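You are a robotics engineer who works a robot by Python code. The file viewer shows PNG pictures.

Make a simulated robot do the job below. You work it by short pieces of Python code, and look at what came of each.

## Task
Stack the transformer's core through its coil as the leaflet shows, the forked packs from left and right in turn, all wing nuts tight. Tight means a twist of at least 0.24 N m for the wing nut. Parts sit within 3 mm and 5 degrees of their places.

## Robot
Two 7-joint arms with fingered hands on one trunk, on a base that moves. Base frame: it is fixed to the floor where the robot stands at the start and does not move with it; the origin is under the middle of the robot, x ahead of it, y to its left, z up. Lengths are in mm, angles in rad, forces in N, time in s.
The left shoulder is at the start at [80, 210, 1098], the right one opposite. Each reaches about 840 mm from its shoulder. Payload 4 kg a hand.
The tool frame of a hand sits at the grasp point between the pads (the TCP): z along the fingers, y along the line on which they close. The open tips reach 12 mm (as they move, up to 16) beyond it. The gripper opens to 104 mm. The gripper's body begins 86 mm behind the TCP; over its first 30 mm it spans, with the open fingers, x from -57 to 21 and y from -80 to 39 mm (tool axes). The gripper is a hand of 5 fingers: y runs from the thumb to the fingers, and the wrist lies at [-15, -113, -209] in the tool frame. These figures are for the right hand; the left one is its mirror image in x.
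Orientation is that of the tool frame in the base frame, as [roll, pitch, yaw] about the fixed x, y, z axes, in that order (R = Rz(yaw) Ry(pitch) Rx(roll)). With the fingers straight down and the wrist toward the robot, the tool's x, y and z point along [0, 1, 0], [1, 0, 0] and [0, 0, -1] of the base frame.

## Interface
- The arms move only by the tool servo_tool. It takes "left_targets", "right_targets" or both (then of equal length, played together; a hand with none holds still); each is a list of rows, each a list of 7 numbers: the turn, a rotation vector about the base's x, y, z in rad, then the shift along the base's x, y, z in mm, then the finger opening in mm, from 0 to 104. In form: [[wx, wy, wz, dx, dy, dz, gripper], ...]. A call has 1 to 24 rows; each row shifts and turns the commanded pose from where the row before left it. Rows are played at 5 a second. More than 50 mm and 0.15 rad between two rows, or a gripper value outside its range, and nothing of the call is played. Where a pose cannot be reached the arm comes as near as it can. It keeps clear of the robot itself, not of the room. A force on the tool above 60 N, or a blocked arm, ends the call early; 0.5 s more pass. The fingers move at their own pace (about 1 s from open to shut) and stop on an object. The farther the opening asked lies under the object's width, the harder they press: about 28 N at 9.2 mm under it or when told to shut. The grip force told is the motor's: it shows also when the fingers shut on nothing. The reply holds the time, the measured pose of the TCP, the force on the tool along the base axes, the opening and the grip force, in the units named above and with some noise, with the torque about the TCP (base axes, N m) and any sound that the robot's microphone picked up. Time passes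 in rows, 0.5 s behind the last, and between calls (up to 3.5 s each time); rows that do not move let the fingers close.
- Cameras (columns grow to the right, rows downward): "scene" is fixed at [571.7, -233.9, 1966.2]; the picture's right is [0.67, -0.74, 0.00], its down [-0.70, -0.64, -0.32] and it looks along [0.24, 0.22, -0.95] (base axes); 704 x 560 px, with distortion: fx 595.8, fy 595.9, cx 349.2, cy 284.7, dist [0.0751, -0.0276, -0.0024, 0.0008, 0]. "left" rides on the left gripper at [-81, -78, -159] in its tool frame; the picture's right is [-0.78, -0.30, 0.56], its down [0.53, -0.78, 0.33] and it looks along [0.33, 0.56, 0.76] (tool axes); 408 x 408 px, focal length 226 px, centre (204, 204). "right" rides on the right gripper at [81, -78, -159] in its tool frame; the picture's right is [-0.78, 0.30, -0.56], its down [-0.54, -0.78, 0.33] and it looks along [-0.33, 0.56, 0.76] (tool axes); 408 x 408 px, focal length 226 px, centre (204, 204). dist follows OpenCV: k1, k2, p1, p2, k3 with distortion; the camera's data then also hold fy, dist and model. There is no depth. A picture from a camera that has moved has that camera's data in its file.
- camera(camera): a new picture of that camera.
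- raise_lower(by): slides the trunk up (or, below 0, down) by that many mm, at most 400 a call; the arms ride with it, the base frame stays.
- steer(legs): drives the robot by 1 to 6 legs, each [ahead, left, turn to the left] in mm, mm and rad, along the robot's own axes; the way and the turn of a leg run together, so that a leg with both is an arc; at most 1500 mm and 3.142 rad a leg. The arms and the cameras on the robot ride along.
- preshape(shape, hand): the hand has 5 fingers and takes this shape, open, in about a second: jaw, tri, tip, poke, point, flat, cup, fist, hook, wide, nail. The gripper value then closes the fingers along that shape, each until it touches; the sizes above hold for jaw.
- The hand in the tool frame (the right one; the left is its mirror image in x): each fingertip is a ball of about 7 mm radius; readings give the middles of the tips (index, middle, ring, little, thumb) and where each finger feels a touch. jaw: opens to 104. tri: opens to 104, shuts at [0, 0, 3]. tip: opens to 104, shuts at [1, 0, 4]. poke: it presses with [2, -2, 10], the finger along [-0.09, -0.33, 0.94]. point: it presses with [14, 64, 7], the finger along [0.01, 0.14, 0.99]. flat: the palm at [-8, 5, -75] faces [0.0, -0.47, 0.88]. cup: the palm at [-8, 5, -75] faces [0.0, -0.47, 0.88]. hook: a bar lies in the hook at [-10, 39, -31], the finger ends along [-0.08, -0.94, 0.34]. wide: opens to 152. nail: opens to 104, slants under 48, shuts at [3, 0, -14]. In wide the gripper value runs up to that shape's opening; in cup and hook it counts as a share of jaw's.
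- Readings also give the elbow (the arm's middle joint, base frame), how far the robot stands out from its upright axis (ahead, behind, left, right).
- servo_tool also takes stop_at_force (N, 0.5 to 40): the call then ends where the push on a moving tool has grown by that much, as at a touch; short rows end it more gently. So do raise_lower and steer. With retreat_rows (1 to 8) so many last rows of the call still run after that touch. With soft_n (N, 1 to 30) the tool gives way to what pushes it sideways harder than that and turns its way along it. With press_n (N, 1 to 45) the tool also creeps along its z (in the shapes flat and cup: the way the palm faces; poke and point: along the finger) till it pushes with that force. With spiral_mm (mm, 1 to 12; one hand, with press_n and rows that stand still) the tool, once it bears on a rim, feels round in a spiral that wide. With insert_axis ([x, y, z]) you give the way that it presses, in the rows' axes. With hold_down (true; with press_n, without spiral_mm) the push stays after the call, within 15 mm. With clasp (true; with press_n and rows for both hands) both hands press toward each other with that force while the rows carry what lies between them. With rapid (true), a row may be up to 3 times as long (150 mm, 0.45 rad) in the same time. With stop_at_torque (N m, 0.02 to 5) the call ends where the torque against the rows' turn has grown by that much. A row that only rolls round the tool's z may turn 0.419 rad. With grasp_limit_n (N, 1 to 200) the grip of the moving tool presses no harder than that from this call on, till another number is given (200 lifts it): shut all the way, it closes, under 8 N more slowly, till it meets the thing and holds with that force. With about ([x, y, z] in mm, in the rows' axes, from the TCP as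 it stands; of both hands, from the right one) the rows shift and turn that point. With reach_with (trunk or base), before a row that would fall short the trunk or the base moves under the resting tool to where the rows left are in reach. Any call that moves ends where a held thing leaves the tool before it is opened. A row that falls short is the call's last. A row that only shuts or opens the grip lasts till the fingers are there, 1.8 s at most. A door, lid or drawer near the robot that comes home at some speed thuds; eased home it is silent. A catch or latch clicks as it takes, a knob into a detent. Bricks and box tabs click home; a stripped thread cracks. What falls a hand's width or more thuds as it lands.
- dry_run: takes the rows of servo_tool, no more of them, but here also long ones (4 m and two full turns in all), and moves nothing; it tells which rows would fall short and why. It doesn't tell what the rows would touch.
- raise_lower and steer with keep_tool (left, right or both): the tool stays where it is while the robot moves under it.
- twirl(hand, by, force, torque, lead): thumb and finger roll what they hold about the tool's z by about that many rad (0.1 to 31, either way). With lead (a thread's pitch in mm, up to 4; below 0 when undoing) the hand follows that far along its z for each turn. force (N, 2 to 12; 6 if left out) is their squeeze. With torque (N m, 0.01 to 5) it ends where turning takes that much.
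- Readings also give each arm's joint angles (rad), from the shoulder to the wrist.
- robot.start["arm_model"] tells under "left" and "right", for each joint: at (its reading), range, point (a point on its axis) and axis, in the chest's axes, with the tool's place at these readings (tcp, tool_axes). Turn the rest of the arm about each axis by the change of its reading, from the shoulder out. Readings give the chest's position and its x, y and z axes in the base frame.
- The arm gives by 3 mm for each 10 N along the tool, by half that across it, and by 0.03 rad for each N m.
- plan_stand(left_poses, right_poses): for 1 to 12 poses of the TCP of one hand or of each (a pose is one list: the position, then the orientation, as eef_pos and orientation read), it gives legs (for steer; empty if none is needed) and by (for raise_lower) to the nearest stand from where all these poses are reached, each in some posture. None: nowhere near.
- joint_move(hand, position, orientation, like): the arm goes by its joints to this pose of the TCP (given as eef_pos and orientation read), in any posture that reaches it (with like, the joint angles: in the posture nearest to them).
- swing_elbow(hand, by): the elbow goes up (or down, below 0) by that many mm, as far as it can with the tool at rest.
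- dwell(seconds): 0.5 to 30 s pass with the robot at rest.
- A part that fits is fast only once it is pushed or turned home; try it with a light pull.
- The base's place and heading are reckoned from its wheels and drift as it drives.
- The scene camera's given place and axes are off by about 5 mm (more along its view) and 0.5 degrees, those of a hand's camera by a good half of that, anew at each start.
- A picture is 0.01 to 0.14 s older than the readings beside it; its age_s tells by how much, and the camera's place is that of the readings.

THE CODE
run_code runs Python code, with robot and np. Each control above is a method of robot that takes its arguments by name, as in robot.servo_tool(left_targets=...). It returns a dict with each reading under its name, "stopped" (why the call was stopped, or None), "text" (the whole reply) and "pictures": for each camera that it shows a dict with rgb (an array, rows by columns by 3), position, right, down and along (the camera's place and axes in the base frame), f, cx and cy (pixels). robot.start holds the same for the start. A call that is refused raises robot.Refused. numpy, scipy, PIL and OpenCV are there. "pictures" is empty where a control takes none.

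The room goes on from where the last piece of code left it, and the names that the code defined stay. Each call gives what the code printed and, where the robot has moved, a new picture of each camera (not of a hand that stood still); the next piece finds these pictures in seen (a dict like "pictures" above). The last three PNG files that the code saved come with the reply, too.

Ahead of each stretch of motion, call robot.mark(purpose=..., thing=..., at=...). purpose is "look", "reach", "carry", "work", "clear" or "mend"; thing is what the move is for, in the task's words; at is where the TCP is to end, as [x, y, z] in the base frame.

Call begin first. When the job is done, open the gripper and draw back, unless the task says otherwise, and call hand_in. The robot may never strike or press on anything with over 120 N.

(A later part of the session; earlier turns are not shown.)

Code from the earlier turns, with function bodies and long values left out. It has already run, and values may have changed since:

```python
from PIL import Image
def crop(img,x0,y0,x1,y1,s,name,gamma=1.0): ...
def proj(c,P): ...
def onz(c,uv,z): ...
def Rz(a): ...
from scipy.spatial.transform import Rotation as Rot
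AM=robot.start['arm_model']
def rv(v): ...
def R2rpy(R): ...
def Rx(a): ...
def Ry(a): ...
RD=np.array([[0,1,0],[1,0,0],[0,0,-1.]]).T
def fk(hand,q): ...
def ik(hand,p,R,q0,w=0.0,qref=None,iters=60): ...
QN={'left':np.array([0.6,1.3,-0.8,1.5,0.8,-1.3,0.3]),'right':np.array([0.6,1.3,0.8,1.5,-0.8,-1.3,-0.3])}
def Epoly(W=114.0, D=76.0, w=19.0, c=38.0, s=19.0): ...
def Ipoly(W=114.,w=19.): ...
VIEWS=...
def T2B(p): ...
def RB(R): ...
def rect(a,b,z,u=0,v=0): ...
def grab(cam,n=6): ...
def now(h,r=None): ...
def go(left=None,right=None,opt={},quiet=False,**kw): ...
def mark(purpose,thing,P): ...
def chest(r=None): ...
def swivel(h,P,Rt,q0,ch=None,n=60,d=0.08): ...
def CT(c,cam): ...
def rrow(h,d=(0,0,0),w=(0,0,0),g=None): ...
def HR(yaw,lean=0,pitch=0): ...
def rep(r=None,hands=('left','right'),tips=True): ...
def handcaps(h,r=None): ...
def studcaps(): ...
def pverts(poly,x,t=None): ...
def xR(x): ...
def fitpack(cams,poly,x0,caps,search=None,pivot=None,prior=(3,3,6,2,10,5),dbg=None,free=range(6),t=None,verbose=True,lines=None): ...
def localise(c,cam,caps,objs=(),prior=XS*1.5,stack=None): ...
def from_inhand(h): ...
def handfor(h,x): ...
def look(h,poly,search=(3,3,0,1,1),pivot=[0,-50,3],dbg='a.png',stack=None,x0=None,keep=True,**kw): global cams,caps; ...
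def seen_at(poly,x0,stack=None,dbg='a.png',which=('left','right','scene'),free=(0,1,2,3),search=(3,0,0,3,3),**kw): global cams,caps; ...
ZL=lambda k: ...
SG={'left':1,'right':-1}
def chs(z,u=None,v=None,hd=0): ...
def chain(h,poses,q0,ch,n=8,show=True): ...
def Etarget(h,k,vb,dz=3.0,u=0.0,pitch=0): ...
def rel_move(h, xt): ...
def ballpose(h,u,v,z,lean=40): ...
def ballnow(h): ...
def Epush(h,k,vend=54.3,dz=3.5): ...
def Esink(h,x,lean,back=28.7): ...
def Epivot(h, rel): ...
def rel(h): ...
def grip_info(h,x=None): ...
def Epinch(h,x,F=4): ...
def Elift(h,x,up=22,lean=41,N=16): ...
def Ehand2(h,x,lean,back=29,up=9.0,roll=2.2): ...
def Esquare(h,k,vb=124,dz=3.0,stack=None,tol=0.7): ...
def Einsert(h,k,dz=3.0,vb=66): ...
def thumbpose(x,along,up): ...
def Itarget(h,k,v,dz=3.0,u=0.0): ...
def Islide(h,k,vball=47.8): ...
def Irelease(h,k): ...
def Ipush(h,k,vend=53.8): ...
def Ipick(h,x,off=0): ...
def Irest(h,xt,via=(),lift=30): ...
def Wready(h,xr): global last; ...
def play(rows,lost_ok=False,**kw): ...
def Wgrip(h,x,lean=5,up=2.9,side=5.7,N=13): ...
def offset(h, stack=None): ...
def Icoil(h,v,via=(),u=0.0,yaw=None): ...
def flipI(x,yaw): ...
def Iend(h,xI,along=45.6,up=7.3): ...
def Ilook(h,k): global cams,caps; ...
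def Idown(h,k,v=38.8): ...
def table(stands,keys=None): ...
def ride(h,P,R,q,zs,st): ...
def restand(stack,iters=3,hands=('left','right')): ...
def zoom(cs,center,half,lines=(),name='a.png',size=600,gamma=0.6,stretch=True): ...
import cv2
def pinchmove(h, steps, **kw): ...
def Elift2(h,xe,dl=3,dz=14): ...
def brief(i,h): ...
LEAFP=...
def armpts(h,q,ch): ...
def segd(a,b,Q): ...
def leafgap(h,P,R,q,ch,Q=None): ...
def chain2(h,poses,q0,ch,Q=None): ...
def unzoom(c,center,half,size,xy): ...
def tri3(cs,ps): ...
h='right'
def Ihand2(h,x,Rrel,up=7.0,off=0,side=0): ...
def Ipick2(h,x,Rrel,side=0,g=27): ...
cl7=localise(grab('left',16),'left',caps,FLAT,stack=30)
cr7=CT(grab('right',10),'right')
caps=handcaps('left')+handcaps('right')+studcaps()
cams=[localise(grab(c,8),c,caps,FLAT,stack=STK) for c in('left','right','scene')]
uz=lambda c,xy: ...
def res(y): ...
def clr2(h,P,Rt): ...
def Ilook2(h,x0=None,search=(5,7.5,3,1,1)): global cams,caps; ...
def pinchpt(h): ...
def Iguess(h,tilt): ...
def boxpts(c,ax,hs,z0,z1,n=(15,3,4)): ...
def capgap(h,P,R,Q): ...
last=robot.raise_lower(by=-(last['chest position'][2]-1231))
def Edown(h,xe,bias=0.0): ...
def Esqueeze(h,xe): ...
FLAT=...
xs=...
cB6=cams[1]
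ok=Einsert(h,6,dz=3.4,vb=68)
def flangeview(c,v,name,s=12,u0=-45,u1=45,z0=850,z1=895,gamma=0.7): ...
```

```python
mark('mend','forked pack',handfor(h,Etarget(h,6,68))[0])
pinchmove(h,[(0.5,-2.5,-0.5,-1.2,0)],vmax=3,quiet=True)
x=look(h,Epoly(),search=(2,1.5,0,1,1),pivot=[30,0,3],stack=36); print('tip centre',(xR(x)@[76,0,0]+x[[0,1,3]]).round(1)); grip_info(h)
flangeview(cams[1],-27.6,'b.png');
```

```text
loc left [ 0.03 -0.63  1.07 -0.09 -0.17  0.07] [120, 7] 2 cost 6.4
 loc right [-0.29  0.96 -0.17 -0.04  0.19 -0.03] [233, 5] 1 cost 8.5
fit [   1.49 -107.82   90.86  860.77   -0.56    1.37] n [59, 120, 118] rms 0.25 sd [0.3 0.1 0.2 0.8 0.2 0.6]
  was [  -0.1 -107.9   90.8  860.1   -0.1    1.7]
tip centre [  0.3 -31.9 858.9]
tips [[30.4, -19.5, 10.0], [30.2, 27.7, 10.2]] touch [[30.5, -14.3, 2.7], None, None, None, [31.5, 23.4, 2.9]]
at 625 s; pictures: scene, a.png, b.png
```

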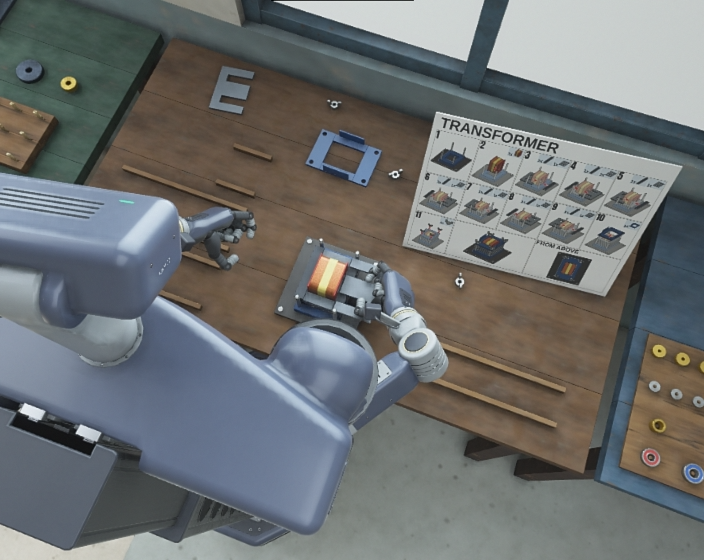

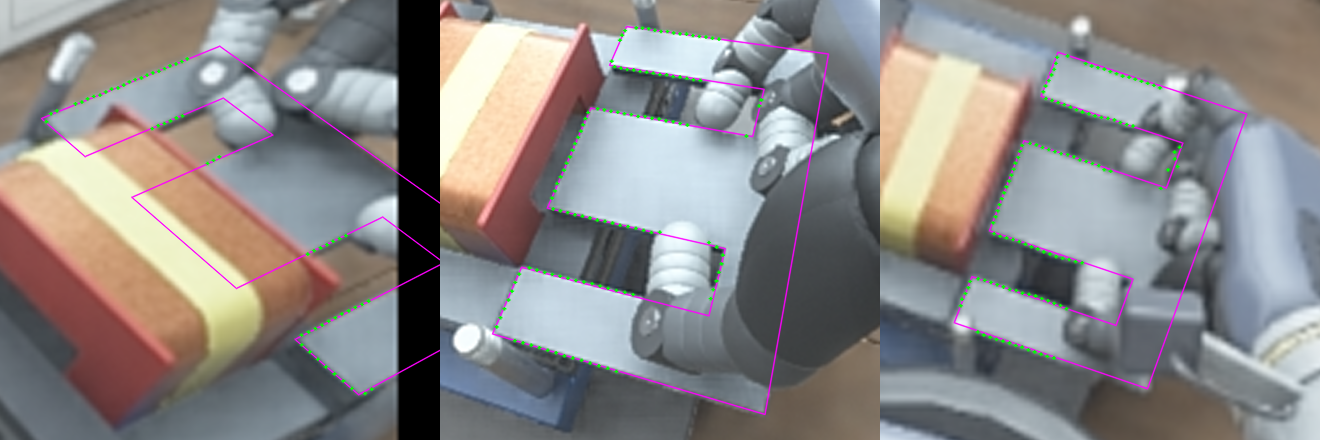

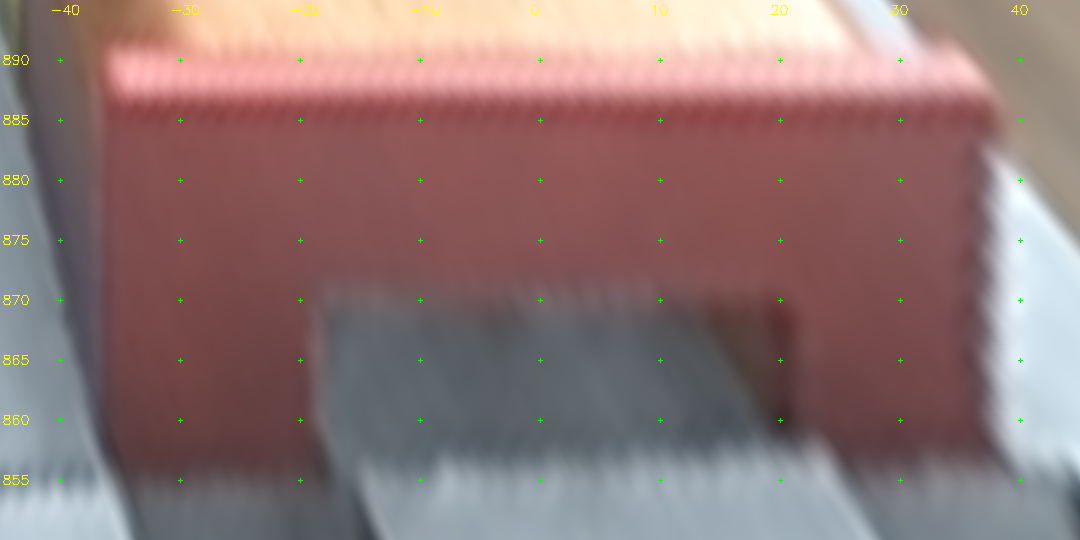

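```python
def borecentre(c,v,z0,z1):
    us=np.arange(-45,45,0.1); U,Z=np.meshgrid(us,np.arange(z0,z1,0.25)); px=proj(c,np.stack([U,np.full_like(U,v),Z],-1)).astype(np.float32)
    im=cv2.remap(np.asarray(c['rgb'],np.float32),px[...,0],px[...,1],cv2.INTER_CUBIC).mean(0); r=im[:,0]-im[:,1]
    from scipy.ndimage import gaussian_filter1d as gf
    g=np.gradient(gf(r,4)); e=lambda a,b,s:us[(us>a)&(us<b)][(s*g)[(us>a)&(us<b)].argmax()]
    return np.round([e(-41,-32,1),e(-24,-15,-1),e(15,25,1),e(32,42,-1)],1)
for c in (cB6,cams[1]): print(borecentre(c,-27.6,860,867))
y=fitpack([cams[1]],Epoly(),x,caps,free=(0,1,2)); print('tip',(xR(y)@[76,0,0]+y[[0,1,3]]).round(1))
print('scene coil',onz(cams[2],proj(cams[2],np.array([0,0,889.])),889))
zoom([cams[2]],[0,0,885],70,lines=[(rect(36.7,27.6,889),(0,255,0)),(np.vstack(pverts(Epoly(),x,6)[:1]),(255,0,255))],size=900,name='a.png',gamma=0.9)
```

```text
[-36.7 -18.7  20.1  36.9]
[-36.3 -18.4  20.9  37.2]
fit [   1.66 -107.75   90.98  860.77   -0.56    1.37] n [121] rms 0.27 sd [0.2 0.1 0.2]
tip [  0.4 -31.8 858.9]
scene coil [ -0.   0. 889.]
at 625 s; pictures: a.png
```

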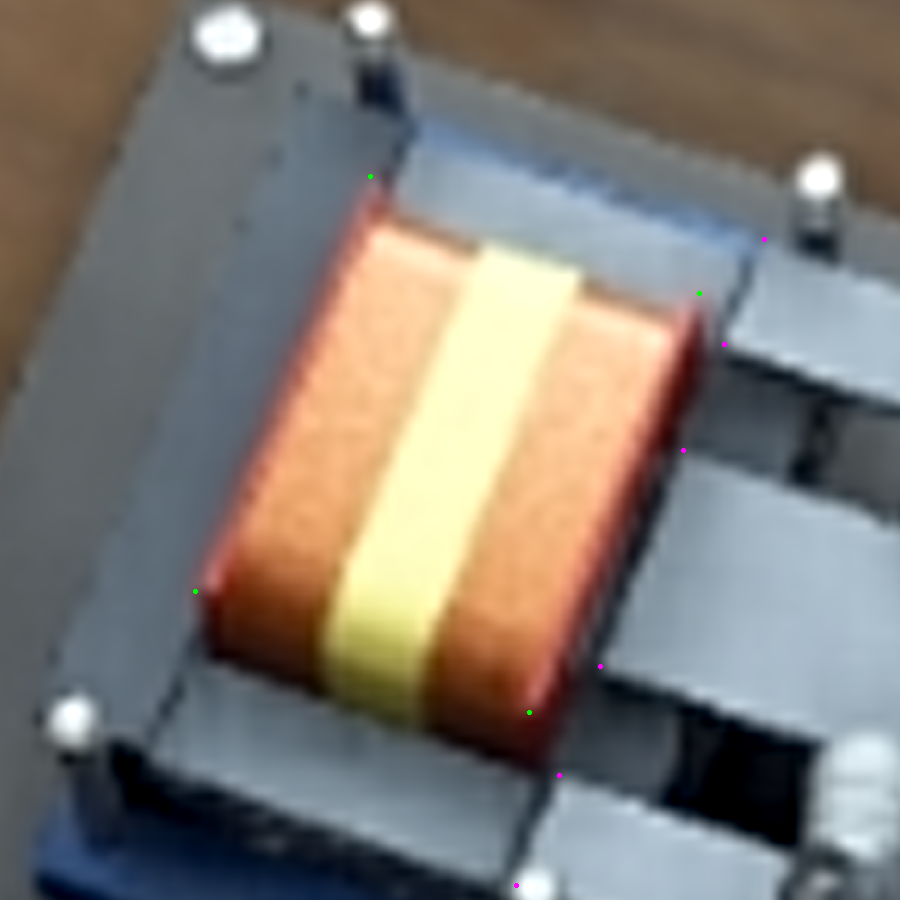

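```python
mark('carry','forked pack',handfor(h,Etarget(h,6,68))[0])
pinchmove(h,[(0,3,0.5,-0.6,0),(-0.1,12,0.8,-0.8,0),(-0.1,39,0.8,-0.8,0)],vmax=4,rnd=2,opt=dict(stop_at_force=3)); print(from_inhand(h).round(1))
if not last['stopped']:
    play({h:[rrow(h,(0,0,-1.2))]*6},stop_at_force=2.0,quiet=True); print(last['stopped'],from_inhand(h).round(1))
x=look(h,Epoly(),search=None,stack=36)
```

```text
track err right [ 1.2 -0.7 -0.5] [0.2  0.08 0.16]
right T [ -1.3 -31.5 859.8] rpy [41.   0.4 -1.6] F [-2.1 -0.1 -3.7] M [-0.01  0.01  0.11] w 30.6 gf 19.8 q [ 0.34 -0.46  0.12  2.09  0.91 -1.26 -0.28] elb [-388.  -50.  971.]
    tips [2.3, 22.5, -12.8] [2.5, -24.8, -14.4] mean F 
  t 628.3 chest z 1230.6 ['right_touch: [[-1.5, 19.0, -6.5], -, -, -, [-2.8, -19.2, -7.5]]']
[  2.6 -69.2  90.  861.7  -0.3   1.3]
stopped in row 4 (right hand): the force on the tool changed by as much as was asked; the commanded pose now lies on the row's line, as far along as the tool got [  2.2 -70.   90.  860.6  -0.3   1.5]
 loc left [ 0.13 -0.21  0.91  0.   -0.24  0.08] [124, 8] 2 cost 5.9
 loc right [ 0.21  1.39  0.11  0.02  0.18 -0.17] [233] 2 cost 7.3
fit [ -1.12 -69.21  88.31 860.01   0.38   1.96] n [60, 42, 53] rms 0.27 sd [0.3 0.2 0.3 0.3 0.3 0.3]
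  was [  2.2 -70.   90.  860.6  -0.3   1.5]
at 630 s; pictures: scene, right, a.png
```

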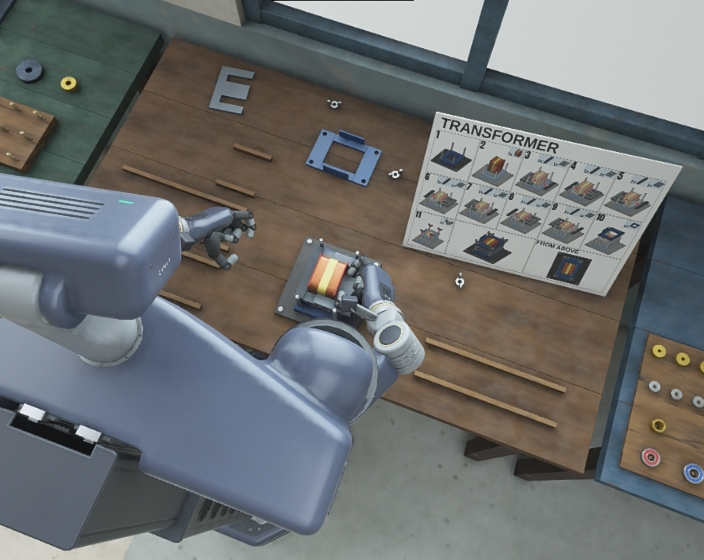

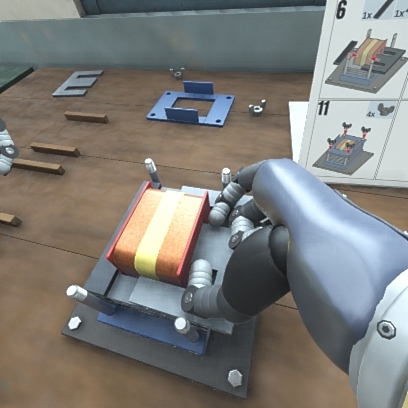

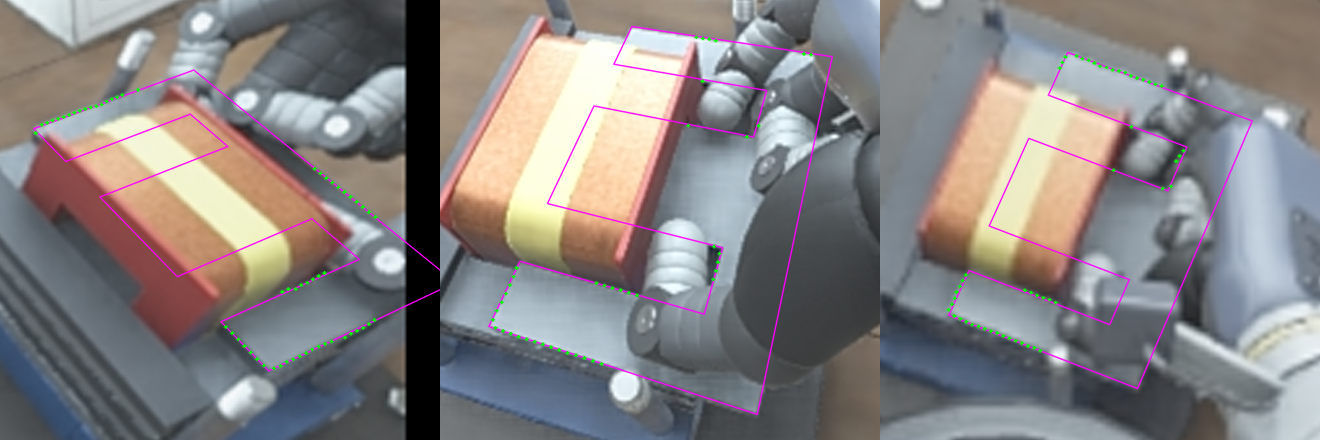

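```python
try:
    Epush(h,6,vend=55.5,dz=4.0)
except RuntimeError as e: print('ERR',e)
xE6=seen_at(Epoly(),np.array([0,-48,90,ZL(6),0,0.]),stack=36,free=(0,1,2))
x6=seen_at(Ipoly(),np.array([0,39,90,ZL(6),0,0.]),stack=36,free=(0,1,2),dbg='b.png')
```

```text
ball [ -0.8 -77.9 860.1]
  track err right [-0.2 -1.1 -0.3] [-0.07 -0.02 -0.25]
right T [  0.1 -48.5 849.3] rpy [39.9 -0.  -0.3] F [-0.4 -3.4  1.2] M [0.04 0.01 0.05] w 41.1 gf 0.0 q [ 0.34 -0.42  0.17  2.04  0.93 -1.31 -0.34] elb [-378.  -54.  961.]
    tips [0.5, 27.4, -14.7] [1.4, -27.8, -14.7] mean F 
  t 634.6 chest z 1230.9 ['right_touch: [[5.2, 23.9, -5.6], -, -, -, [5.9, -23.5, -7.7]]']
ball [ -0.2 -57.2 861.2]
 loc left [ 0.21 -0.08  0.8   0.01 -0.23  0.07] [124, 8] 2 cost 5.1
 loc right [ 0.75  0.76 -0.43 -0.08  0.06 -0.19] [232] 1 cost 6.1
fit [ -0.36 -47.48  90.14 857.13   0.     0.  ] n [98, 114, 126] rms 0.24 sd [0.1 0.1 0.1]
 loc left [ 0.22 -0.08  0.81  0.   -0.23  0.07] [124, 8] 2 cost 5.2
 loc right [ 0.75  0.75 -0.43 -0.08  0.06 -0.19] [232] 1 cost 6.1
fit [  0.21  39.06  90.21 857.13   0.     0.  ] n [95, 21, 26] rms 0.4 sd [0.2 0.2 0.2]
at 635 s; pictures: scene, right, a.png, b.png
```

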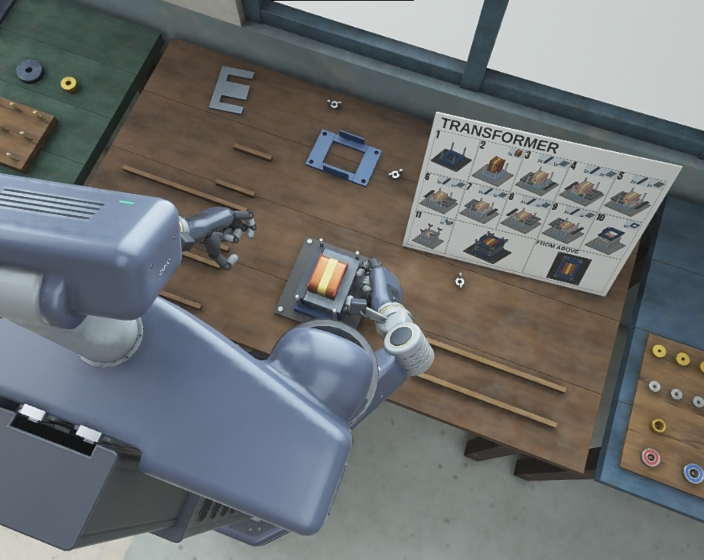

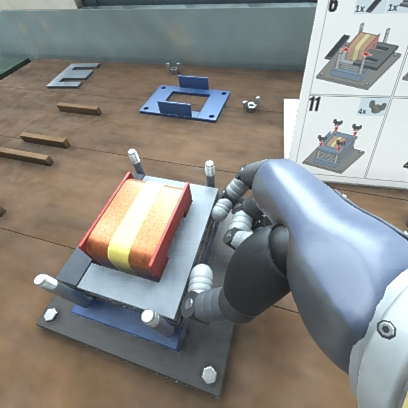

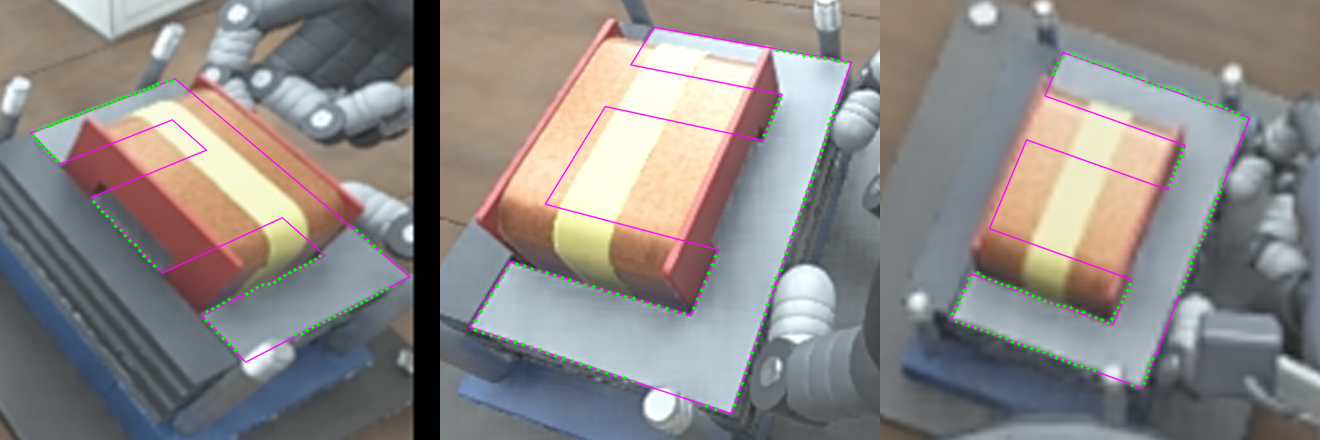

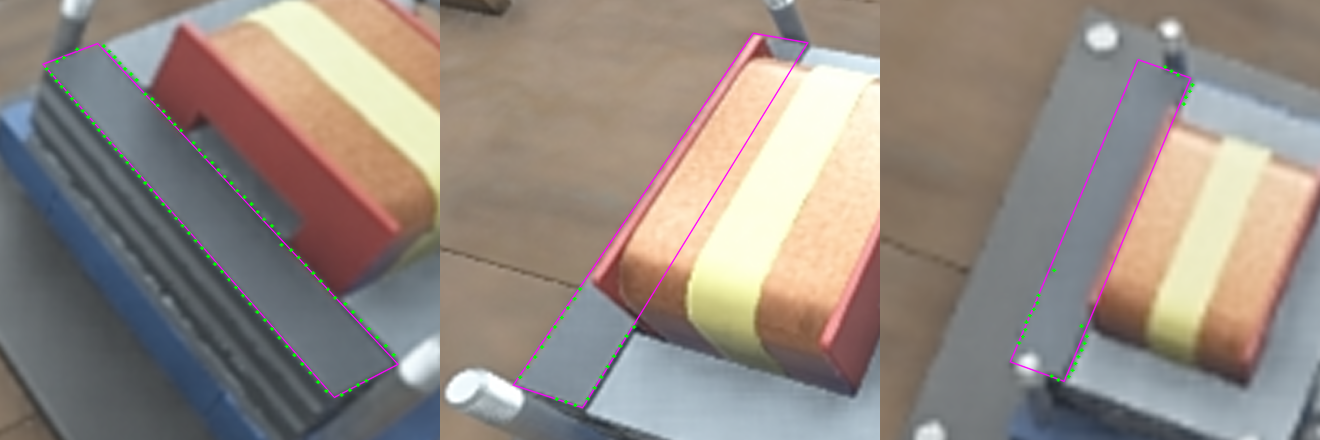

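```python
print([ (k,v[1],v[2]) for k,v in VIEWS.items()])
cand=[k for k,v in globals().items() if isinstance(v,dict) and 'rgb' in v and 'position' in v]
for k in cand:
    c=globals()[k]
    try: print(k,np.round(c['position']),proj(c,np.array([415,-230,804.])).round(0))
    except Exception as e: print(k,e)
zoom([cl7],[330,-180,880],190,size=1000,name='a.png',gamma=0.7)
crop(cr7['rgb'],200,250,408,408,4.5,'b.png',gamma=0.8)
```

```text
[('S0', 'scene', None), ('L0', 'left', 0), ('R0', 'right', 0), ('L1', 'left', 1), ('R1', 'right', 1), ('L3', 'left', 1), ('R3', 'right', 1), ('L6', 'left', 1), ('R6', 'right', 1), ('L4', 'left', 1), ('L5', 'left', 1), ('L8', 'left', 1), ('R8', 'right', 1)]
S0 [ 572. -234. 1966.] [288. 559.]
L0 [ 465.  199. 1286.] [912. 171.]
S1 [ 572. -234. 1966.] [288. 559.]
L1 [ 774.  289. 1285.] [-3674. -1945.]
c [ 774.  289. 1285.] [-3674. -1945.]
cl [ -86.  200. 1109.] [271.  77.]
L2 [ 911.  150. 1085.] [ -387. -1013.]
R2 [ 775. -215. 1118.] [-1767.   311.]
tc [  81.  -77. -160.] [-148.  316.]
L3 [ 912.  150. 1084.] [ -378. -1000.]
L4 [ 912.  152. 1025.] [-169. -649.]
R4 [ 778. -212. 1119.] [-1825.   322.]
S4 [ 572. -234. 1966.] [288. 559.]
cl4 [ 106.   59. 1025.] [ 803. -240.]
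cr4 [-150. -226. 1119.] [308. 225.]
L5 [ 908.   96. 1021.] [-218. -459.]
R5 [ 778. -212. 1119.] [-1830.   322.]
L6 [ 794.  -49. 1052.] [-1014. -1510.]
R6 [ 778. -212. 1119.] [-1858.   323.]
cl6 [ -78.  -83. 1053.] [266.  -7.]
cr6 [-150. -227. 1118.] [308. 225.]
L7 [ 792.  -49. 1047.] [ -954. -1391.]
R7 [ 778. -212. 1118.] [-1862.   323.]
cl7 [ -85.  200. 1106.] [271.  76.]
cr7 [ 324.   97. 1025.] [335. 307.]
L8 [ 802.    5. 1096.] [-1497. -1919.]
R8 [ 777. -212. 1120.] [-1814.   329.]
cr8 [-151. -226. 1119.] [308. 225.]
cl8 [ -50.  -36. 1097.] [317.  -8.]
L9 [826.  63. 974.] [-159. -255.]
R9 [ 777. -212. 1120.] [-1815.   329.]
c9 [ -7.   9. 974.] [ 417. -276.]
L10 [828.  64. 957.] [-119. -221.]
L11 [826.  63. 964.] [-141. -242.]
R11 [ 777. -212. 1120.] [-1810.   329.]
L12 [809.  88. 981.] [-227. -301.]
c12 [-13.  39. 980.] [ 397. -173.]
L13 [809.  89. 954.] [-150. -224.]
L14 [809.  88. 964.] [-171. -246.]
R14 [ 777. -212. 1118.] [-1853.   324.]
L15 [808.  88. 986.] [-227. -303.]
R15 [ 777. -212. 1118.] [-1855.   324.]
c15 [-14.  39. 985.] [ 397. -160.]
r15 [-150. -226. 1115.] [309. 226.]
S15 [ 572. -234. 1966.] [288. 559.]
s15 [-344. -176. 1965.] [495. 155.]
L16 [ 754.   58. 1058.] [-423.   -0.]
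R16 [ 777. -212. 1118.] [-1850.   323.]
c16 [ -76.   32. 1057.] [239. -21.]
r16 [-150. -226. 1116.] [309. 226.]
S16 [ 572. -234. 1966.] [288. 559.]
s16 [-344. -176. 1965.] [495. 155.]
L17 [ 692.   55. 1046.] [ 702. -296.]
R17 [ 777. -212. 1118.] [-1853.   323.]
S17 [ 572. -234. 1966.] [288. 559.]
r17 [-150. -226. 1115.] [309. 225.]
L18 [ 790.  320. 1002.] [ 796. -912.]
c18 [  57.  262. 1001.] [-1436.  -751.]
S18 [ 572. -234. 1966.] [288. 559.]
s18 [-344. -176. 1965.] [495. 155.]
c_raw [  57.  261. 1001.] [-1474.  -772.]
cr [-131.  -67. 1043.] [365. 617.]
cs [-344. -176. 1965.] [495. 155.]
cl_col [ 27. 194. 995.] [-2367.  5639.]
c1 [-122.  -66. 1045.] [397. 645.]
L [ 616.  202. 1109.] [1380. -220.]
Rr [709. -21. 999.] [1725.  519.]
S [-344. -176. 1965.] [495. 155.]
cI3 [320. 103. 978.] [372. 307.]
cB6 [ -75. -131. 1030.] [344.  80.]
at 635 s; pictures: a.png, b.png
```

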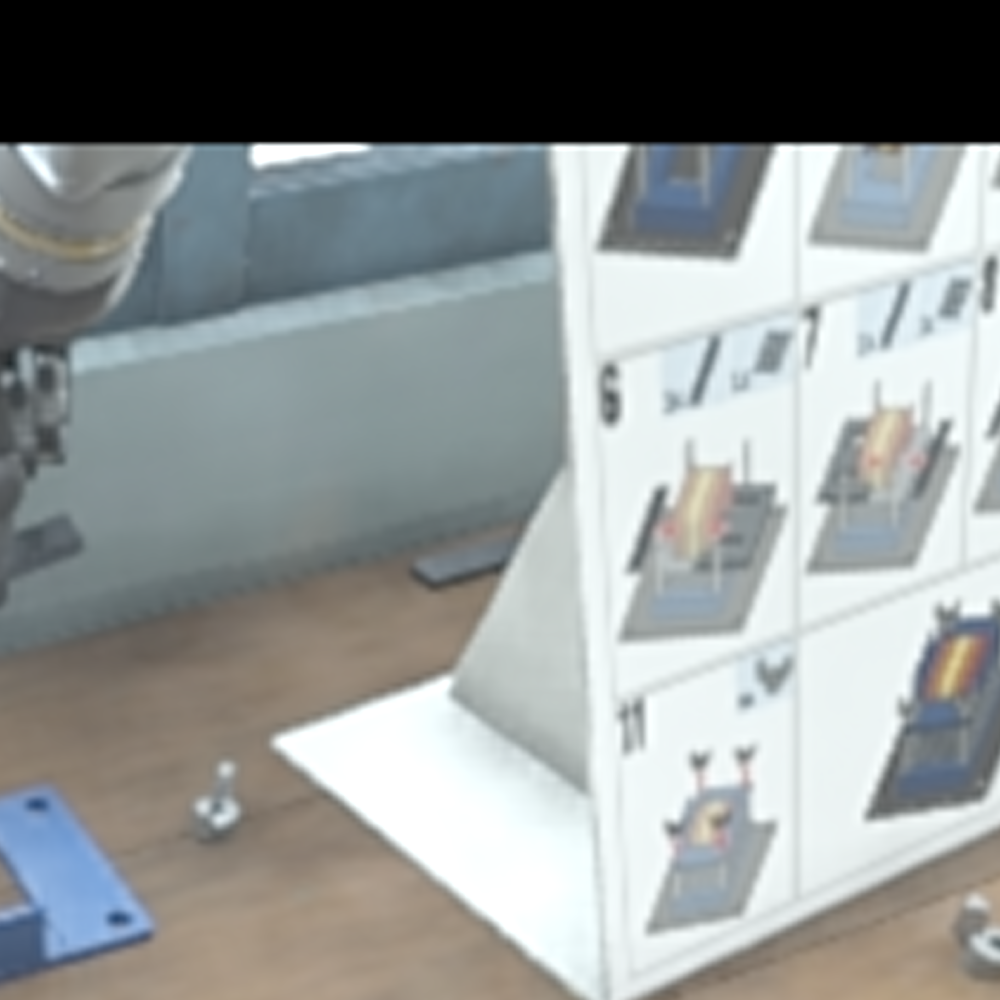

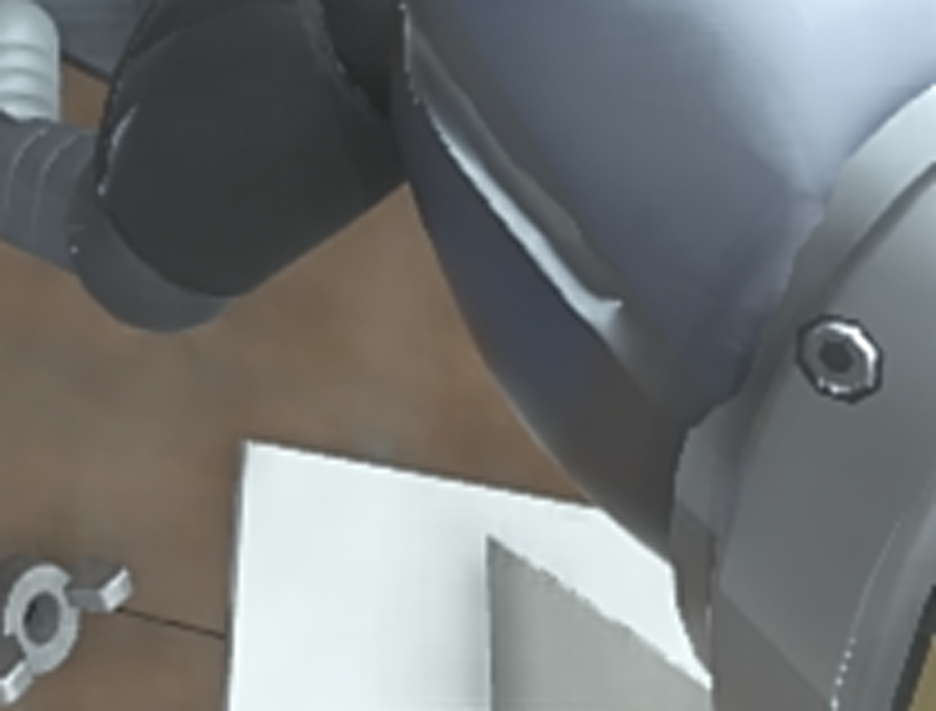

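```python
uz=lambda xy:unzoom(cl7,[330,-180,880],190,1000,xy)
print('I7 corners top',onz(cl7,uz((411,566)),807.2).round(),onz(cl7,uz((432,581)),807.2).round(),'edge pts',onz(cl7,uz((503,562)),807.2).round(),onz(cl7,uz((515,535)),807.2).round())
print('foot corner',onz(cl7,uz((272,740)),803).round(),onz(cr7,np.array([200+246/4.5,250+442/4.5]),803).round(),'foot back',onz(cr7,np.array([200+595/4.5,250+508/4.5]),803).round())
print('rib foot',onz(cl7,uz((452,693)),803).round(),onz(cl7,uz((588,795)),803).round(),onz(cr7,np.array([200+489/4.5,250+537/4.5]),803).round(),onz(cr7,np.array([200+493/4.5,250+708/4.5]),803).round())
def onplane(c,px,n,d):
    o=c['position']; r=onz(c,px,0)-o; n=np.array(n,float); return o+r*(d-n@o)/(n@r)
print('rib hyp',[onplane(cl7,uz(p),[0,1,0],-180).round() for p in((452,693),(510,562),(568,465))])
print('wall',[onplane(cl7,uz(p),[1,0,0],455).round() for p in((80,372),(548,278),(548,252),(250,195),(545,150),(160,200),(248,200))], 'table edge',onz(cl7,uz((300,578)),801).round())
# current left view
caps=handcaps('left')+handcaps('right')+studcaps(); cl=localise(grab('left',12),'left',caps,FLAT,stack=36)
for hh in('left','right'):
    print(hh); 
    c,C=chest(); print(armpts(hh,np.array(last[hh+'_joint angles']),(c,C)).round(0))
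S=CT(grab('scene',8),'scene'); zoom([S],[380,-250,950],330,size=1000,name='a.png',gamma=0.8,stretch=False)
```

```text
I7 corners top [ 426. -224.  807.] [ 410. -224.  807.] edge pts [ 410. -265.  807.] [ 430. -286.  807.]
foot corner [334. -94. 803.] [333. -95. 803.] foot back [ 345. -222.  803.]
rib foot [ 332. -182.  803.] [ 246. -187.  803.] [ 330. -179.  803.] [ 295. -182.  803.]
rib hyp [array([ 330., -180.,  805.]), array([ 316., -180.,  863.]), array([ 300., -180.,  902.])]
wall [array([455., -63., 901.]), array([ 455., -290.,  902.]), array([ 455., -286.,  911.]), array([ 455., -134.,  948.]), array([ 455., -272.,  946.]), array([455., -95., 951.]), array([ 455., -133.,  946.])] table edge [ 450. -178.  801.]
 loc left [ 0.22 -0.08  0.8   0.01 -0.23  0.07] [124, 8] 2 cost 5.4
left
[[-246.  309. 1300.]
 [-246.  310. 1230.]
 [-273.  357. 1158.]
 [-352.  472.  999.]
 [-276.  415. 1027.]
 [-105.  307. 1047.]
 [ -68.  270. 1001.]]
right
[[-243. -111. 1297.]
 [-244. -110. 1227.]
 [-279.  -98. 1145.]
 [-377.  -59.  962.]
 [-292. -102.  987.]
 [-112. -198.  996.]
 [ -70. -162.  953.]]
at 635 s; pictures: a.png
```

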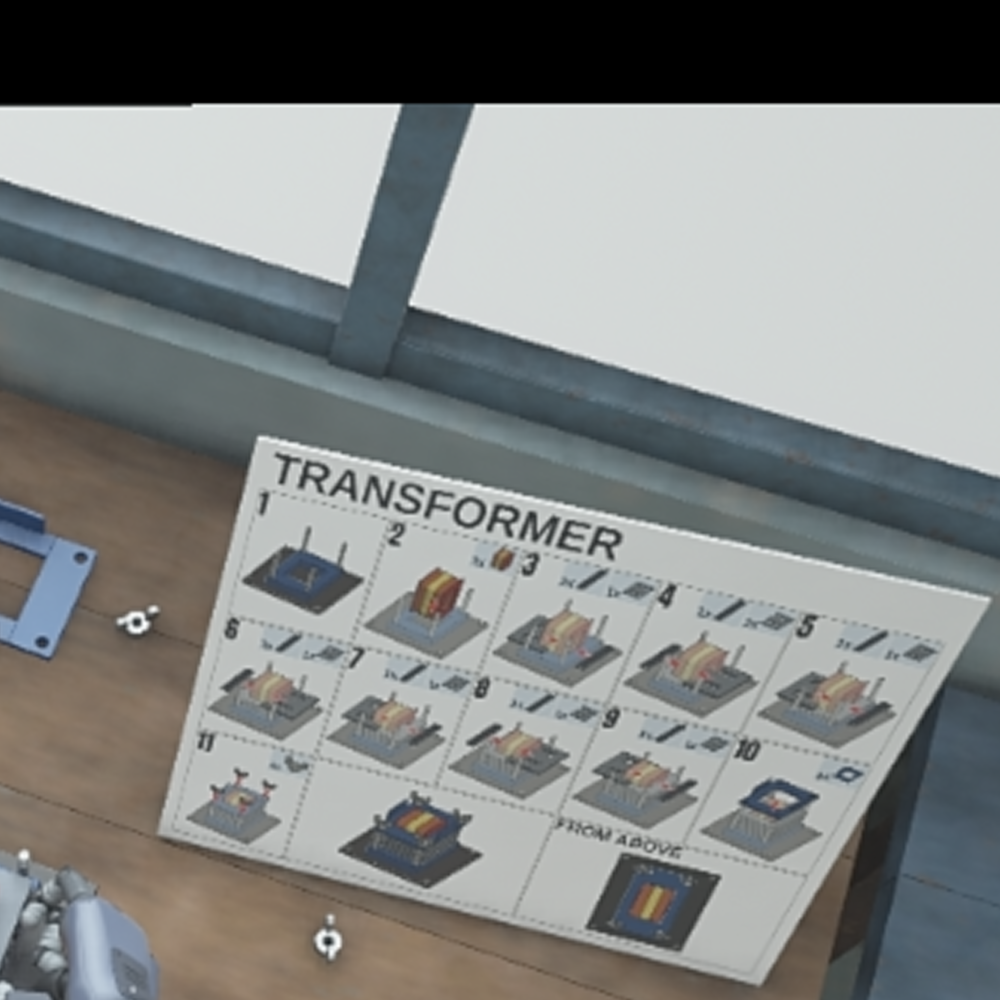

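```python
_t=np.linspace(0,1,14); RIB=np.array([np.array([150,-187,803])+a*np.array([181,7,0])+b*np.array([118,5,210]) for a in _t for b in _t if a+b<=1.001])
RIB=np.vstack([RIB,[[316,-180,863],[308,-180,882],[300,-180,902]]]); OBS=np.vstack([LEAFP[LEAFP[:,1]>-380],RIB])
TIPP=np.array([-14,63,0.])
def pointcaps():
    m=lambda *p:np.array(p,float)
    segs_=[(TIPP,7.5,m(-13,48,-40),9),(m(-13,48,-40),9,m(-12,33,-75),12),
      (m(10,35,-72),12,m(13,27,-26),11),(m(13,27,-26),11,m(11,0,-30),9),(m(28,30,-78),12,m(28,24,-34),11),(m(28,24,-34),11,m(26,-2,-40),9),(m(46,22,-85),12,m(42,17,-46),10),(m(42,17,-46),10,m(38,-3,-52),9),
      (m(0,-35,-110),20,m(-5,-30,-85),20),(m(-5,-30,-85),20,m(-10,-35,-50),14),(m(-10,-35,-50),14,m(-15,-10,-28),12),(m(-15,-10,-28),12,m(0,10,-22),10)]
    segs_+=[(m(x0,30,-78),14,m(x1,-55,-140),24) for x0,x1 in((-12,0),(10,10),(28,20),(46,32))]
    segs_+=[(m(15,-55,-140),36,m(15,-113,-209),48),(m(-81,-78,-159),24,m(-90,-92,-178),24),(m(-90,-92,-178),8,m(0,-80,-170),8)]
    return np.array([np.r_[a+(b-a)*t,ra+(rb-ra)*t] for a,ra,b,rb in segs_ for t in np.linspace(0,1,5)])
PC=pointcaps()
def walld(Q,r): return np.minimum(np.hypot(np.maximum(455-Q[:,0],0),np.maximum(Q[:,2]-912,0)),470-Q[:,0])-r
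def gaps(tip,R):
    Q=(PC[:,:3]-TIPP)@R.T+tip; r=PC[:,3]
    return walld(Q,r).min(),(np.linalg.norm(Q[:,None]-OBS[None],axis=2).min(1)-r).min(),(Q[4:,2]-r[4:]).min()-807
tip0=np.array([418,-242,814.]); best=[]
for az in range(-90,-29,10):
  for pit in range(-45,11,5):
    for ln in range(-50,51,10):
        R=Rz(np.radians(az))@Ry(np.radians(pit))@Rx(np.radians(ln))@RD; g=gaps(tip0,R); w=tip0+R@(np.array([15,-113,-209])-TIPP)
        best.append((min(g[0]*1.3,g[1],g[2]*1.5),az,pit,ln,np.round(g),w.round()))
best.sort(key=lambda b:-b[0])
for b in best[:25]: print(b)
```

```text
(np.float64(14.047369090964594), -90, -5, 40, array([14., 28.,  9.]), array([306., -51., 977.]))
(np.float64(12.542926714533799), -90, 0, 40, array([14., 13., 16.]), array([306., -66., 993.]))
(np.float64(8.706099618314283), -90, -5, 50, array([25., 17.,  6.]), array([277., -53., 955.]))
(np.float64(8.567397072714584), -80, -10, 30, array([12., 10.,  6.]), array([304., -52., 976.]))
(np.float64(6.667295593006429), -30, 0, -30, array([6., 7., 4.]), array([330., -42., 980.]))
(np.float64(4.221064496022507), -90, -10, 40, array([14., 32.,  3.]), array([306., -38., 959.]))
(np.float64(4.221064496022507), -80, -10, 40, array([24.,  7.,  3.]), array([272., -60., 959.]))
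(np.float64(4.1016128032842465), -30, 5, -30, array([ 3., 13.,  8.]), array([344., -49., 995.]))
(np.float64(3.5380533918061907), -80, -5, 30, array([11.,  4., 12.]), array([306., -66., 993.]))
(np.float64(2.1822105759558497), -30, 10, -20, array([ 2.,  3., 17.]), array([ 345.,  -86., 1028.]))
(np.float64(1.9533506044928401), -90, -10, 30, array([ 2., 43.,  6.]), array([339., -35., 976.]))
(np.float64(1.9533506044928401), -90, -5, 30, array([ 2., 33., 12.]), array([339., -50., 993.]))
(np.float64(1.9533506044928401), -90, 0, 30, array([ 2., 23., 19.]), array([ 339.,  -66., 1009.]))
(np.float64(1.9533506044928401), -90, 5, 30, array([ 2., 14., 25.]), array([ 339.,  -84., 1024.]))
(np.float64(1.9533506044928401), -90, 10, 30, array([ 2.,  7., 31.]), array([ 339., -103., 1037.]))
(np.float64(1.7389231137237928), -90, 0, 50, array([25.,  2., 12.]), array([277., -66., 971.]))
(np.float64(1.546668411703007), -80, -15, 20, array([ 1., 27.,  1.]), array([336., -30., 968.]))
(np.float64(1.520481758175947), -30, -5, -30, array([9., 3., 1.]), array([318., -35., 965.]))
(np.float64(0.5433995479100588), -80, -10, 20, array([ 0., 18.,  8.]), array([338., -44., 987.]))
(np.float64(0.02209095563362098), -30, 10, -30, array([ 0., 21., 11.]), array([ 358.,  -58., 1009.]))
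(np.float64(-0.11849382804787183), -30, 10, -40, array([-0., 30.,  2.]), array([367., -32., 984.]))
(np.float64(-0.37741760680485115), -70, -15, 20, array([13., -0.,  1.]), array([300., -47., 968.]))
(np.float64(-0.5563081928586996), -80, -5, 20, array([-0., 11., 15.]), array([ 341.,  -59., 1004.]))
(np.float64(-0.8767962942767227), -40, -10, -20, array([ 2., -1.,  3.]), array([324., -34., 967.]))
(np.float64(-1.0591519091336181), -90, -10, 50, array([25., 17., -1.]), array([277., -41., 938.]))
at 635 s; pictures: none, as the robot has not moved
```

```python
def nailcaps(g,h='left'):
    r=dict(last); w=g/2+7.5; s=SG[h]
    r[h+'_fingertips']=[[-2.2*s,w,-14],[9*s,-4,-48],[25*s,-7,-57],[37*s,-9,-62],[-2*s,-w-1,-15]]; r[h+'_eef_pos']=T2B([0,0,0]); r[h+'_orientation']=R2rpy(RB(np.eye(3)))
    cp_=handcaps(h,r); return np.array([np.r_[a+(b-a)*t,ra+(rb-ra)*t] for (a,ra),(b,rb) in cp_ for t in np.linspace(0,1,5)]),np.array(r[h+'_fingertips'],float)
from scipy.spatial import cKDTree
KD=cKDTree(OBS)
def gaps2(CP,tp,tip,R,skip):
    Q=(CP[:,:3]-tp)@R.T+tip; r=CP[:,3]; far=np.linalg.norm(CP[:,:3]-tp,axis=1)>skip
    return walld(Q,r).min(),(KD.query(Q)[0]-r).min(),((Q[:,2]-r)[far]).min()-802
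def search(CP,tp,skip,tip=np.array([414,-233,814.]),n=6000,top=6,wf=1.8):
    Rs=Rot.random(n*6,random_state=1).as_matrix(); wv=np.array([15,-113,-209])-tp; W=Rs@wv+tip; Rs=Rs[(W[:,2]>930)&(W[:,0]<415)&(W[:,1]>-190)]; out=[]
    f=lambda R:(lambda g:min(g[0]*1.2,g[1],g[2]*wf))(gaps2(CP,tp,tip,R,skip))
    sc=np.array([f(R) for R in Rs]); from scipy.optimize import minimize
    for i in np.argsort(-sc)[:14]:
        s=minimize(lambda w:-f(rv(w)@Rs[i]),np.zeros(3),method='Nelder-Mead',options=dict(xatol=.005,fatol=.1,initial_simplex=np.vstack([np.zeros(3),0.1*np.eye(3)]))); R=rv(s.x)@Rs[i]
        if all(np.linalg.norm(Rot.from_matrix(R@o[1].T).as_rotvec())>0.3 for o in out): out.append((-s.fun,R))
    for v,R in sorted(out,key=lambda o:-o[0])[:top]: print(round(v),np.degrees(Rot.from_matrix(R@RD.T).as_euler('xyz')).round(),np.round(gaps2(CP,tp,tip,R,skip)),'wrist',(R@wv+tip).round())
    return sorted(out,key=lambda o:-o[0])
print('point'); op=search(PC,TIPP,25)
for g in(0,30,47):
    CP,tp=nailcaps(g); print('nail idx',g); search(CP,tp[0],40 if g==0 else 25,top=3); print('nail thumb',g); search(CP,tp[4],25,top=2)
```

```text
point
31 [-50.  41.   5.] [26. 31. 19.] wrist [ 339.  -60. 1014.]
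30 [  55.   11. -108.] [25. 30. 23.] wrist [313. -48. 990.]
27 [-36.  23. -13.] [22. 27. 19.] wrist [ 347.  -68. 1023.]
nail idx 0
28 [  36.    9. -105.] [24. 29. 16.] wrist [ 340. -116.  998.]
nail thumb 0
12 [  19.   -6. -110.] [10. 49.  7.] wrist [ 411. -101.  991.]
12 [ 25.  -6. -93.] [10. 12.  7.] wrist [ 353. -107.  985.]
nail idx 30
18 [ 31.   5. -96.] [15. 28. 10.] wrist [ 340. -106. 1001.]
nail thumb 30
13 [  20.   -5. -110.] [16. 34.  7.] wrist [ 404. -118.  995.]
13 [  30.   -4. -128.] [11. 49.  7.] wrist [ 411. -101.  983.]
nail idx 47
18 [ 32.   4. -92.] [15. 19. 10.] wrist [ 328. -100.  998.]
nail thumb 47
14 [  19.   -4. -116.] [11. 35.  8.] wrist [ 411. -128.  997.]
13 [  44.   -3. -130.] [17. 25.  7.] wrist [377. -85. 960.]
at 635 s; pictures: none, as the robot has not moved
```

```python
Ra=op[0][1]; print(np.degrees(Rot.from_matrix(Ra@RD.T).as_euler('xyz')),'finger dir',(Ra@[0,.14,.99]).round(2))
def ptpose(tip,R=None): R=Ra if R is None else R; return np.array(tip,float)-R@TIPP,R
qL=np.array(last['left_joint angles'])
def trystand(u,v,hd,z,show=False):
    ch=chs(z,u,v,hd); c0,C0=chest(); P,R=now('left'); Ps=ch[0]+ch[1]@C0.T@(P-c0); Rs=ch[1]@C0.T@R
    poses=[(Ps,Rs),ptpose([360,20,900]),ptpose([400,-100,850]),ptpose([414,-233,814]),ptpose([380,27,814]),(np.array([383,-15,794.]),HR(0))]
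    q=qL.copy(); out=[]; lo,hi=np.array(AM['left']['range']).T
    for i,(P,R) in enumerate(poses):
        q=chain('left',[poses[max(i-1,0)],(P,R)],q,ch,show=False); p=armpts('left',q,ch); e=np.linalg.norm(ch[1]@fk('left',q)[0]+ch[0]-P)
        out.append((q.round(2),round(e),np.minimum(q-lo,hi-q).min().round(2),p[3].round(),round(segd(p[3],p[5],OBS))))
    print((u,v,hd,z),'start',Ps.round())
    for o in (out if show else out[3:4]): print('   ',*o)
for s_ in((-263,80,-25,1230),(-276,94,-30,1230),(-250,110,-28,1230),(-240,120,-30,1230),(-225,130,-30,1230)): trystand(*s_)
trystand(-245,110,-28,1230,True)
```

```text
[-50.25112532  41.12220352   5.08772411] finger dir [-0.24 -0.79 -0.57]
(-263, 80, -25, 1230) start [ 48.  -1. 885.]
    [-1.87  0.03  1.84  1.56  0.56 -2.01  1.99] 428 0.0 [-126.  235.  929.] 218
(-276, 94, -30, 1230) start [ 27. -13. 885.]
    [-1.87 -0.89  1.22  1.38  1.11 -0.94  2.1 ] 350 0.0 [  57.  408. 1047.] 282
(-250, 110, -28, 1230) start [ 57.  13. 885.]
    [-1.87 -0.3   1.48  1.54  0.97 -1.8   2.33] 427 0.0 [-32. 332. 943.] 211
(-240, 120, -30, 1230) start [ 63.  13. 885.]
    [-1.87 -0.3   1.5   1.57  0.92 -1.81  2.26] 415 0.0 [-15. 334. 943.] 208
(-225, 130, -30, 1230) start [ 78.  23. 885.]
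    [-1.87  0.01  1.77  1.57  0.55 -2.01  2.18] 423 0.0 [-71. 276. 929.] 212
(-245, 110, -28, 1230) start [ 62.  13. 885.]
    [-1.06 -0.65  0.64  2.23  0.62 -0.83  0.55] 0 0.34 [ -94.  448. 1002.] 352
    [-1.87 -1.01  1.55  1.63  1.34 -1.03  1.51] 38 0.0 [  88.  448. 1071.] 311
    [-1.87 -1.15  1.26  1.7   1.34 -0.54  1.59] 129 0.0 [ 104.  463. 1114.] 303
    [-1.87  0.06  1.84  1.59  0.49 -2.01  1.94] 426 0.0 [-106.  252.  930.] 218
    [-1.87 -0.57  1.86  1.4   1.02 -1.19  1.17] 63 0.0 [ 21. 380. 975.] 341
    [-1.87 -0.47  1.38  1.54 -0.13 -1.61  1.02] 278 0.0 [  8. 367. 964.] 226
at 635 s; pictures: none, as the robot has not moved
```

```python
def sol(h,P,R,ch,q0=None,w=0.3):
    c,C=ch; q,ep,er,pts=ik(h,C.T@(np.array(P)-c),C.T@R,QN[h] if q0 is None else q0,w=w,iters=60); lo,hi=np.array(AM[h]['range']).T
    return q,ep+200*er,np.minimum(q-lo,hi-q).min()
def swl(h,P,R,q,ch,step=4):
    lo,hi=np.array(AM[h]['range']).T
    for q_,e in swivel(h,P,R,q,ch)[::step]:
        p=armpts(h,q_,ch); print('    ',q_.round(2),'mg',np.minimum(q_-lo,hi-q_).min().round(2),'elb',e.round(),'gap',round(segd(p[3],p[5],OBS)))
for s_ in((-263,80,-25,1230),(-245,110,-28,1230),(-225,60,-15,1230)):
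    ch=chs(s_[3],*s_[:3])
    for nm,R in(('a',op[0][1]),('b',op[1][1])):
        P,R=ptpose([414,-233,814],R); q,e,mg=sol('left',P,R,ch); p=armpts('left',q,ch); print(s_,nm,q.round(2),round(e),round(mg,2),p[3].round(),p[5].round(),round(segd(p[3],p[5],OBS)))
ch=chs(1230,-245,110,-28); P,R=ptpose([414,-233,814]); q,e,mg=sol('left',P,R,ch); swl('left',P,R,q,ch)
```

```text
(-263, 80, -25, 1230) a [-0.01  0.96 -0.56  0.52  0.93 -0.88  1.17] 0 0.48 [ 117.  141. 1043.] [ 339.  -59. 1014.] 76
(-263, 80, -25, 1230) b [ 0.19  0.99 -1.25  0.67  1.16 -0.34 -1.56] 0 0.64 [ 143.  191. 1060.] [313. -47. 990.] 78
(-245, 110, -28, 1230) a [ 0.01  0.92 -0.57  0.6   0.86 -0.88  1.28] 0 0.56 [ 132.  158. 1034.] [ 339.  -59. 1014.] 77
(-245, 110, -28, 1230) b [ 0.21  0.97 -1.26  0.73  0.91 -0.35 -1.3 ] 0 0.7 [ 164.  206. 1054.] [313. -47. 990.] 78
(-225, 60, -15, 1230) a [-0.17  0.95 -0.61  0.56  0.93 -0.88  1.22] 0 0.53 [ 125.  150. 1039.] [ 339.  -59. 1014.] 77
(-225, 60, -15, 1230) b [ 0.02  1.   -1.29  0.71  1.08 -0.33 -1.44] 0 0.67 [ 154.  198. 1060.] [313. -47. 990.] 78
     [ 0.06  1.4  -2.4   0.6   2.85 -0.42  1.06] mg 0.01 elb [ 200.  141. 1191.] gap 75
     [ 0.12  1.32 -2.08  0.6   2.34 -0.47  1.26] mg 0.48 elb [ 203.  164. 1163.] gap 77
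     [ 0.16  1.21 -1.71  0.6   1.86 -0.57  1.37] mg 0.56 elb [ 197.  181. 1124.] gap 78
     [ 0.15  1.08 -1.29  0.6   1.42 -0.7   1.39] mg 0.56 elb [ 177.  185. 1082.] gap 78
     [ 0.07  0.96 -0.82  0.6   1.04 -0.83  1.33] mg 0.56 elb [ 148.  171. 1046.] gap 78
     [-0.06  0.9  -0.32  0.6   0.69 -0.92  1.22] mg 0.56 elb [ 117.  143. 1026.] gap 76
     [-0.22  0.89  0.18  0.6   0.36 -0.98  1.09] mg 0.56 elb [  89.  108. 1023.] gap 73
     [-0.37  0.94  0.69  0.6   0.03 -1.01  0.94] mg 0.56 elb [  68.   69. 1038.] gap 66
     [-0.46  1.05  1.18  0.6  -0.32 -0.99  0.78] mg 0.56 elb [  59.   35. 1071.] gap 59
     [-0.49  1.19  1.65  0.6  -0.7  -0.92  0.63] mg 0.56 elb [  65.   11. 1116.] gap 54
     [-0.44  1.32  2.1   0.6  -1.09 -0.81  0.51] mg 0.46 elb [  87.    8. 1163.] gap 53
     [-0.34  1.43  2.54  0.6  -1.5  -0.67  0.46] mg 0.02 elb [ 118.   24. 1200.] gap 56
at 635 s; pictures: none, as the robot has not moved
```

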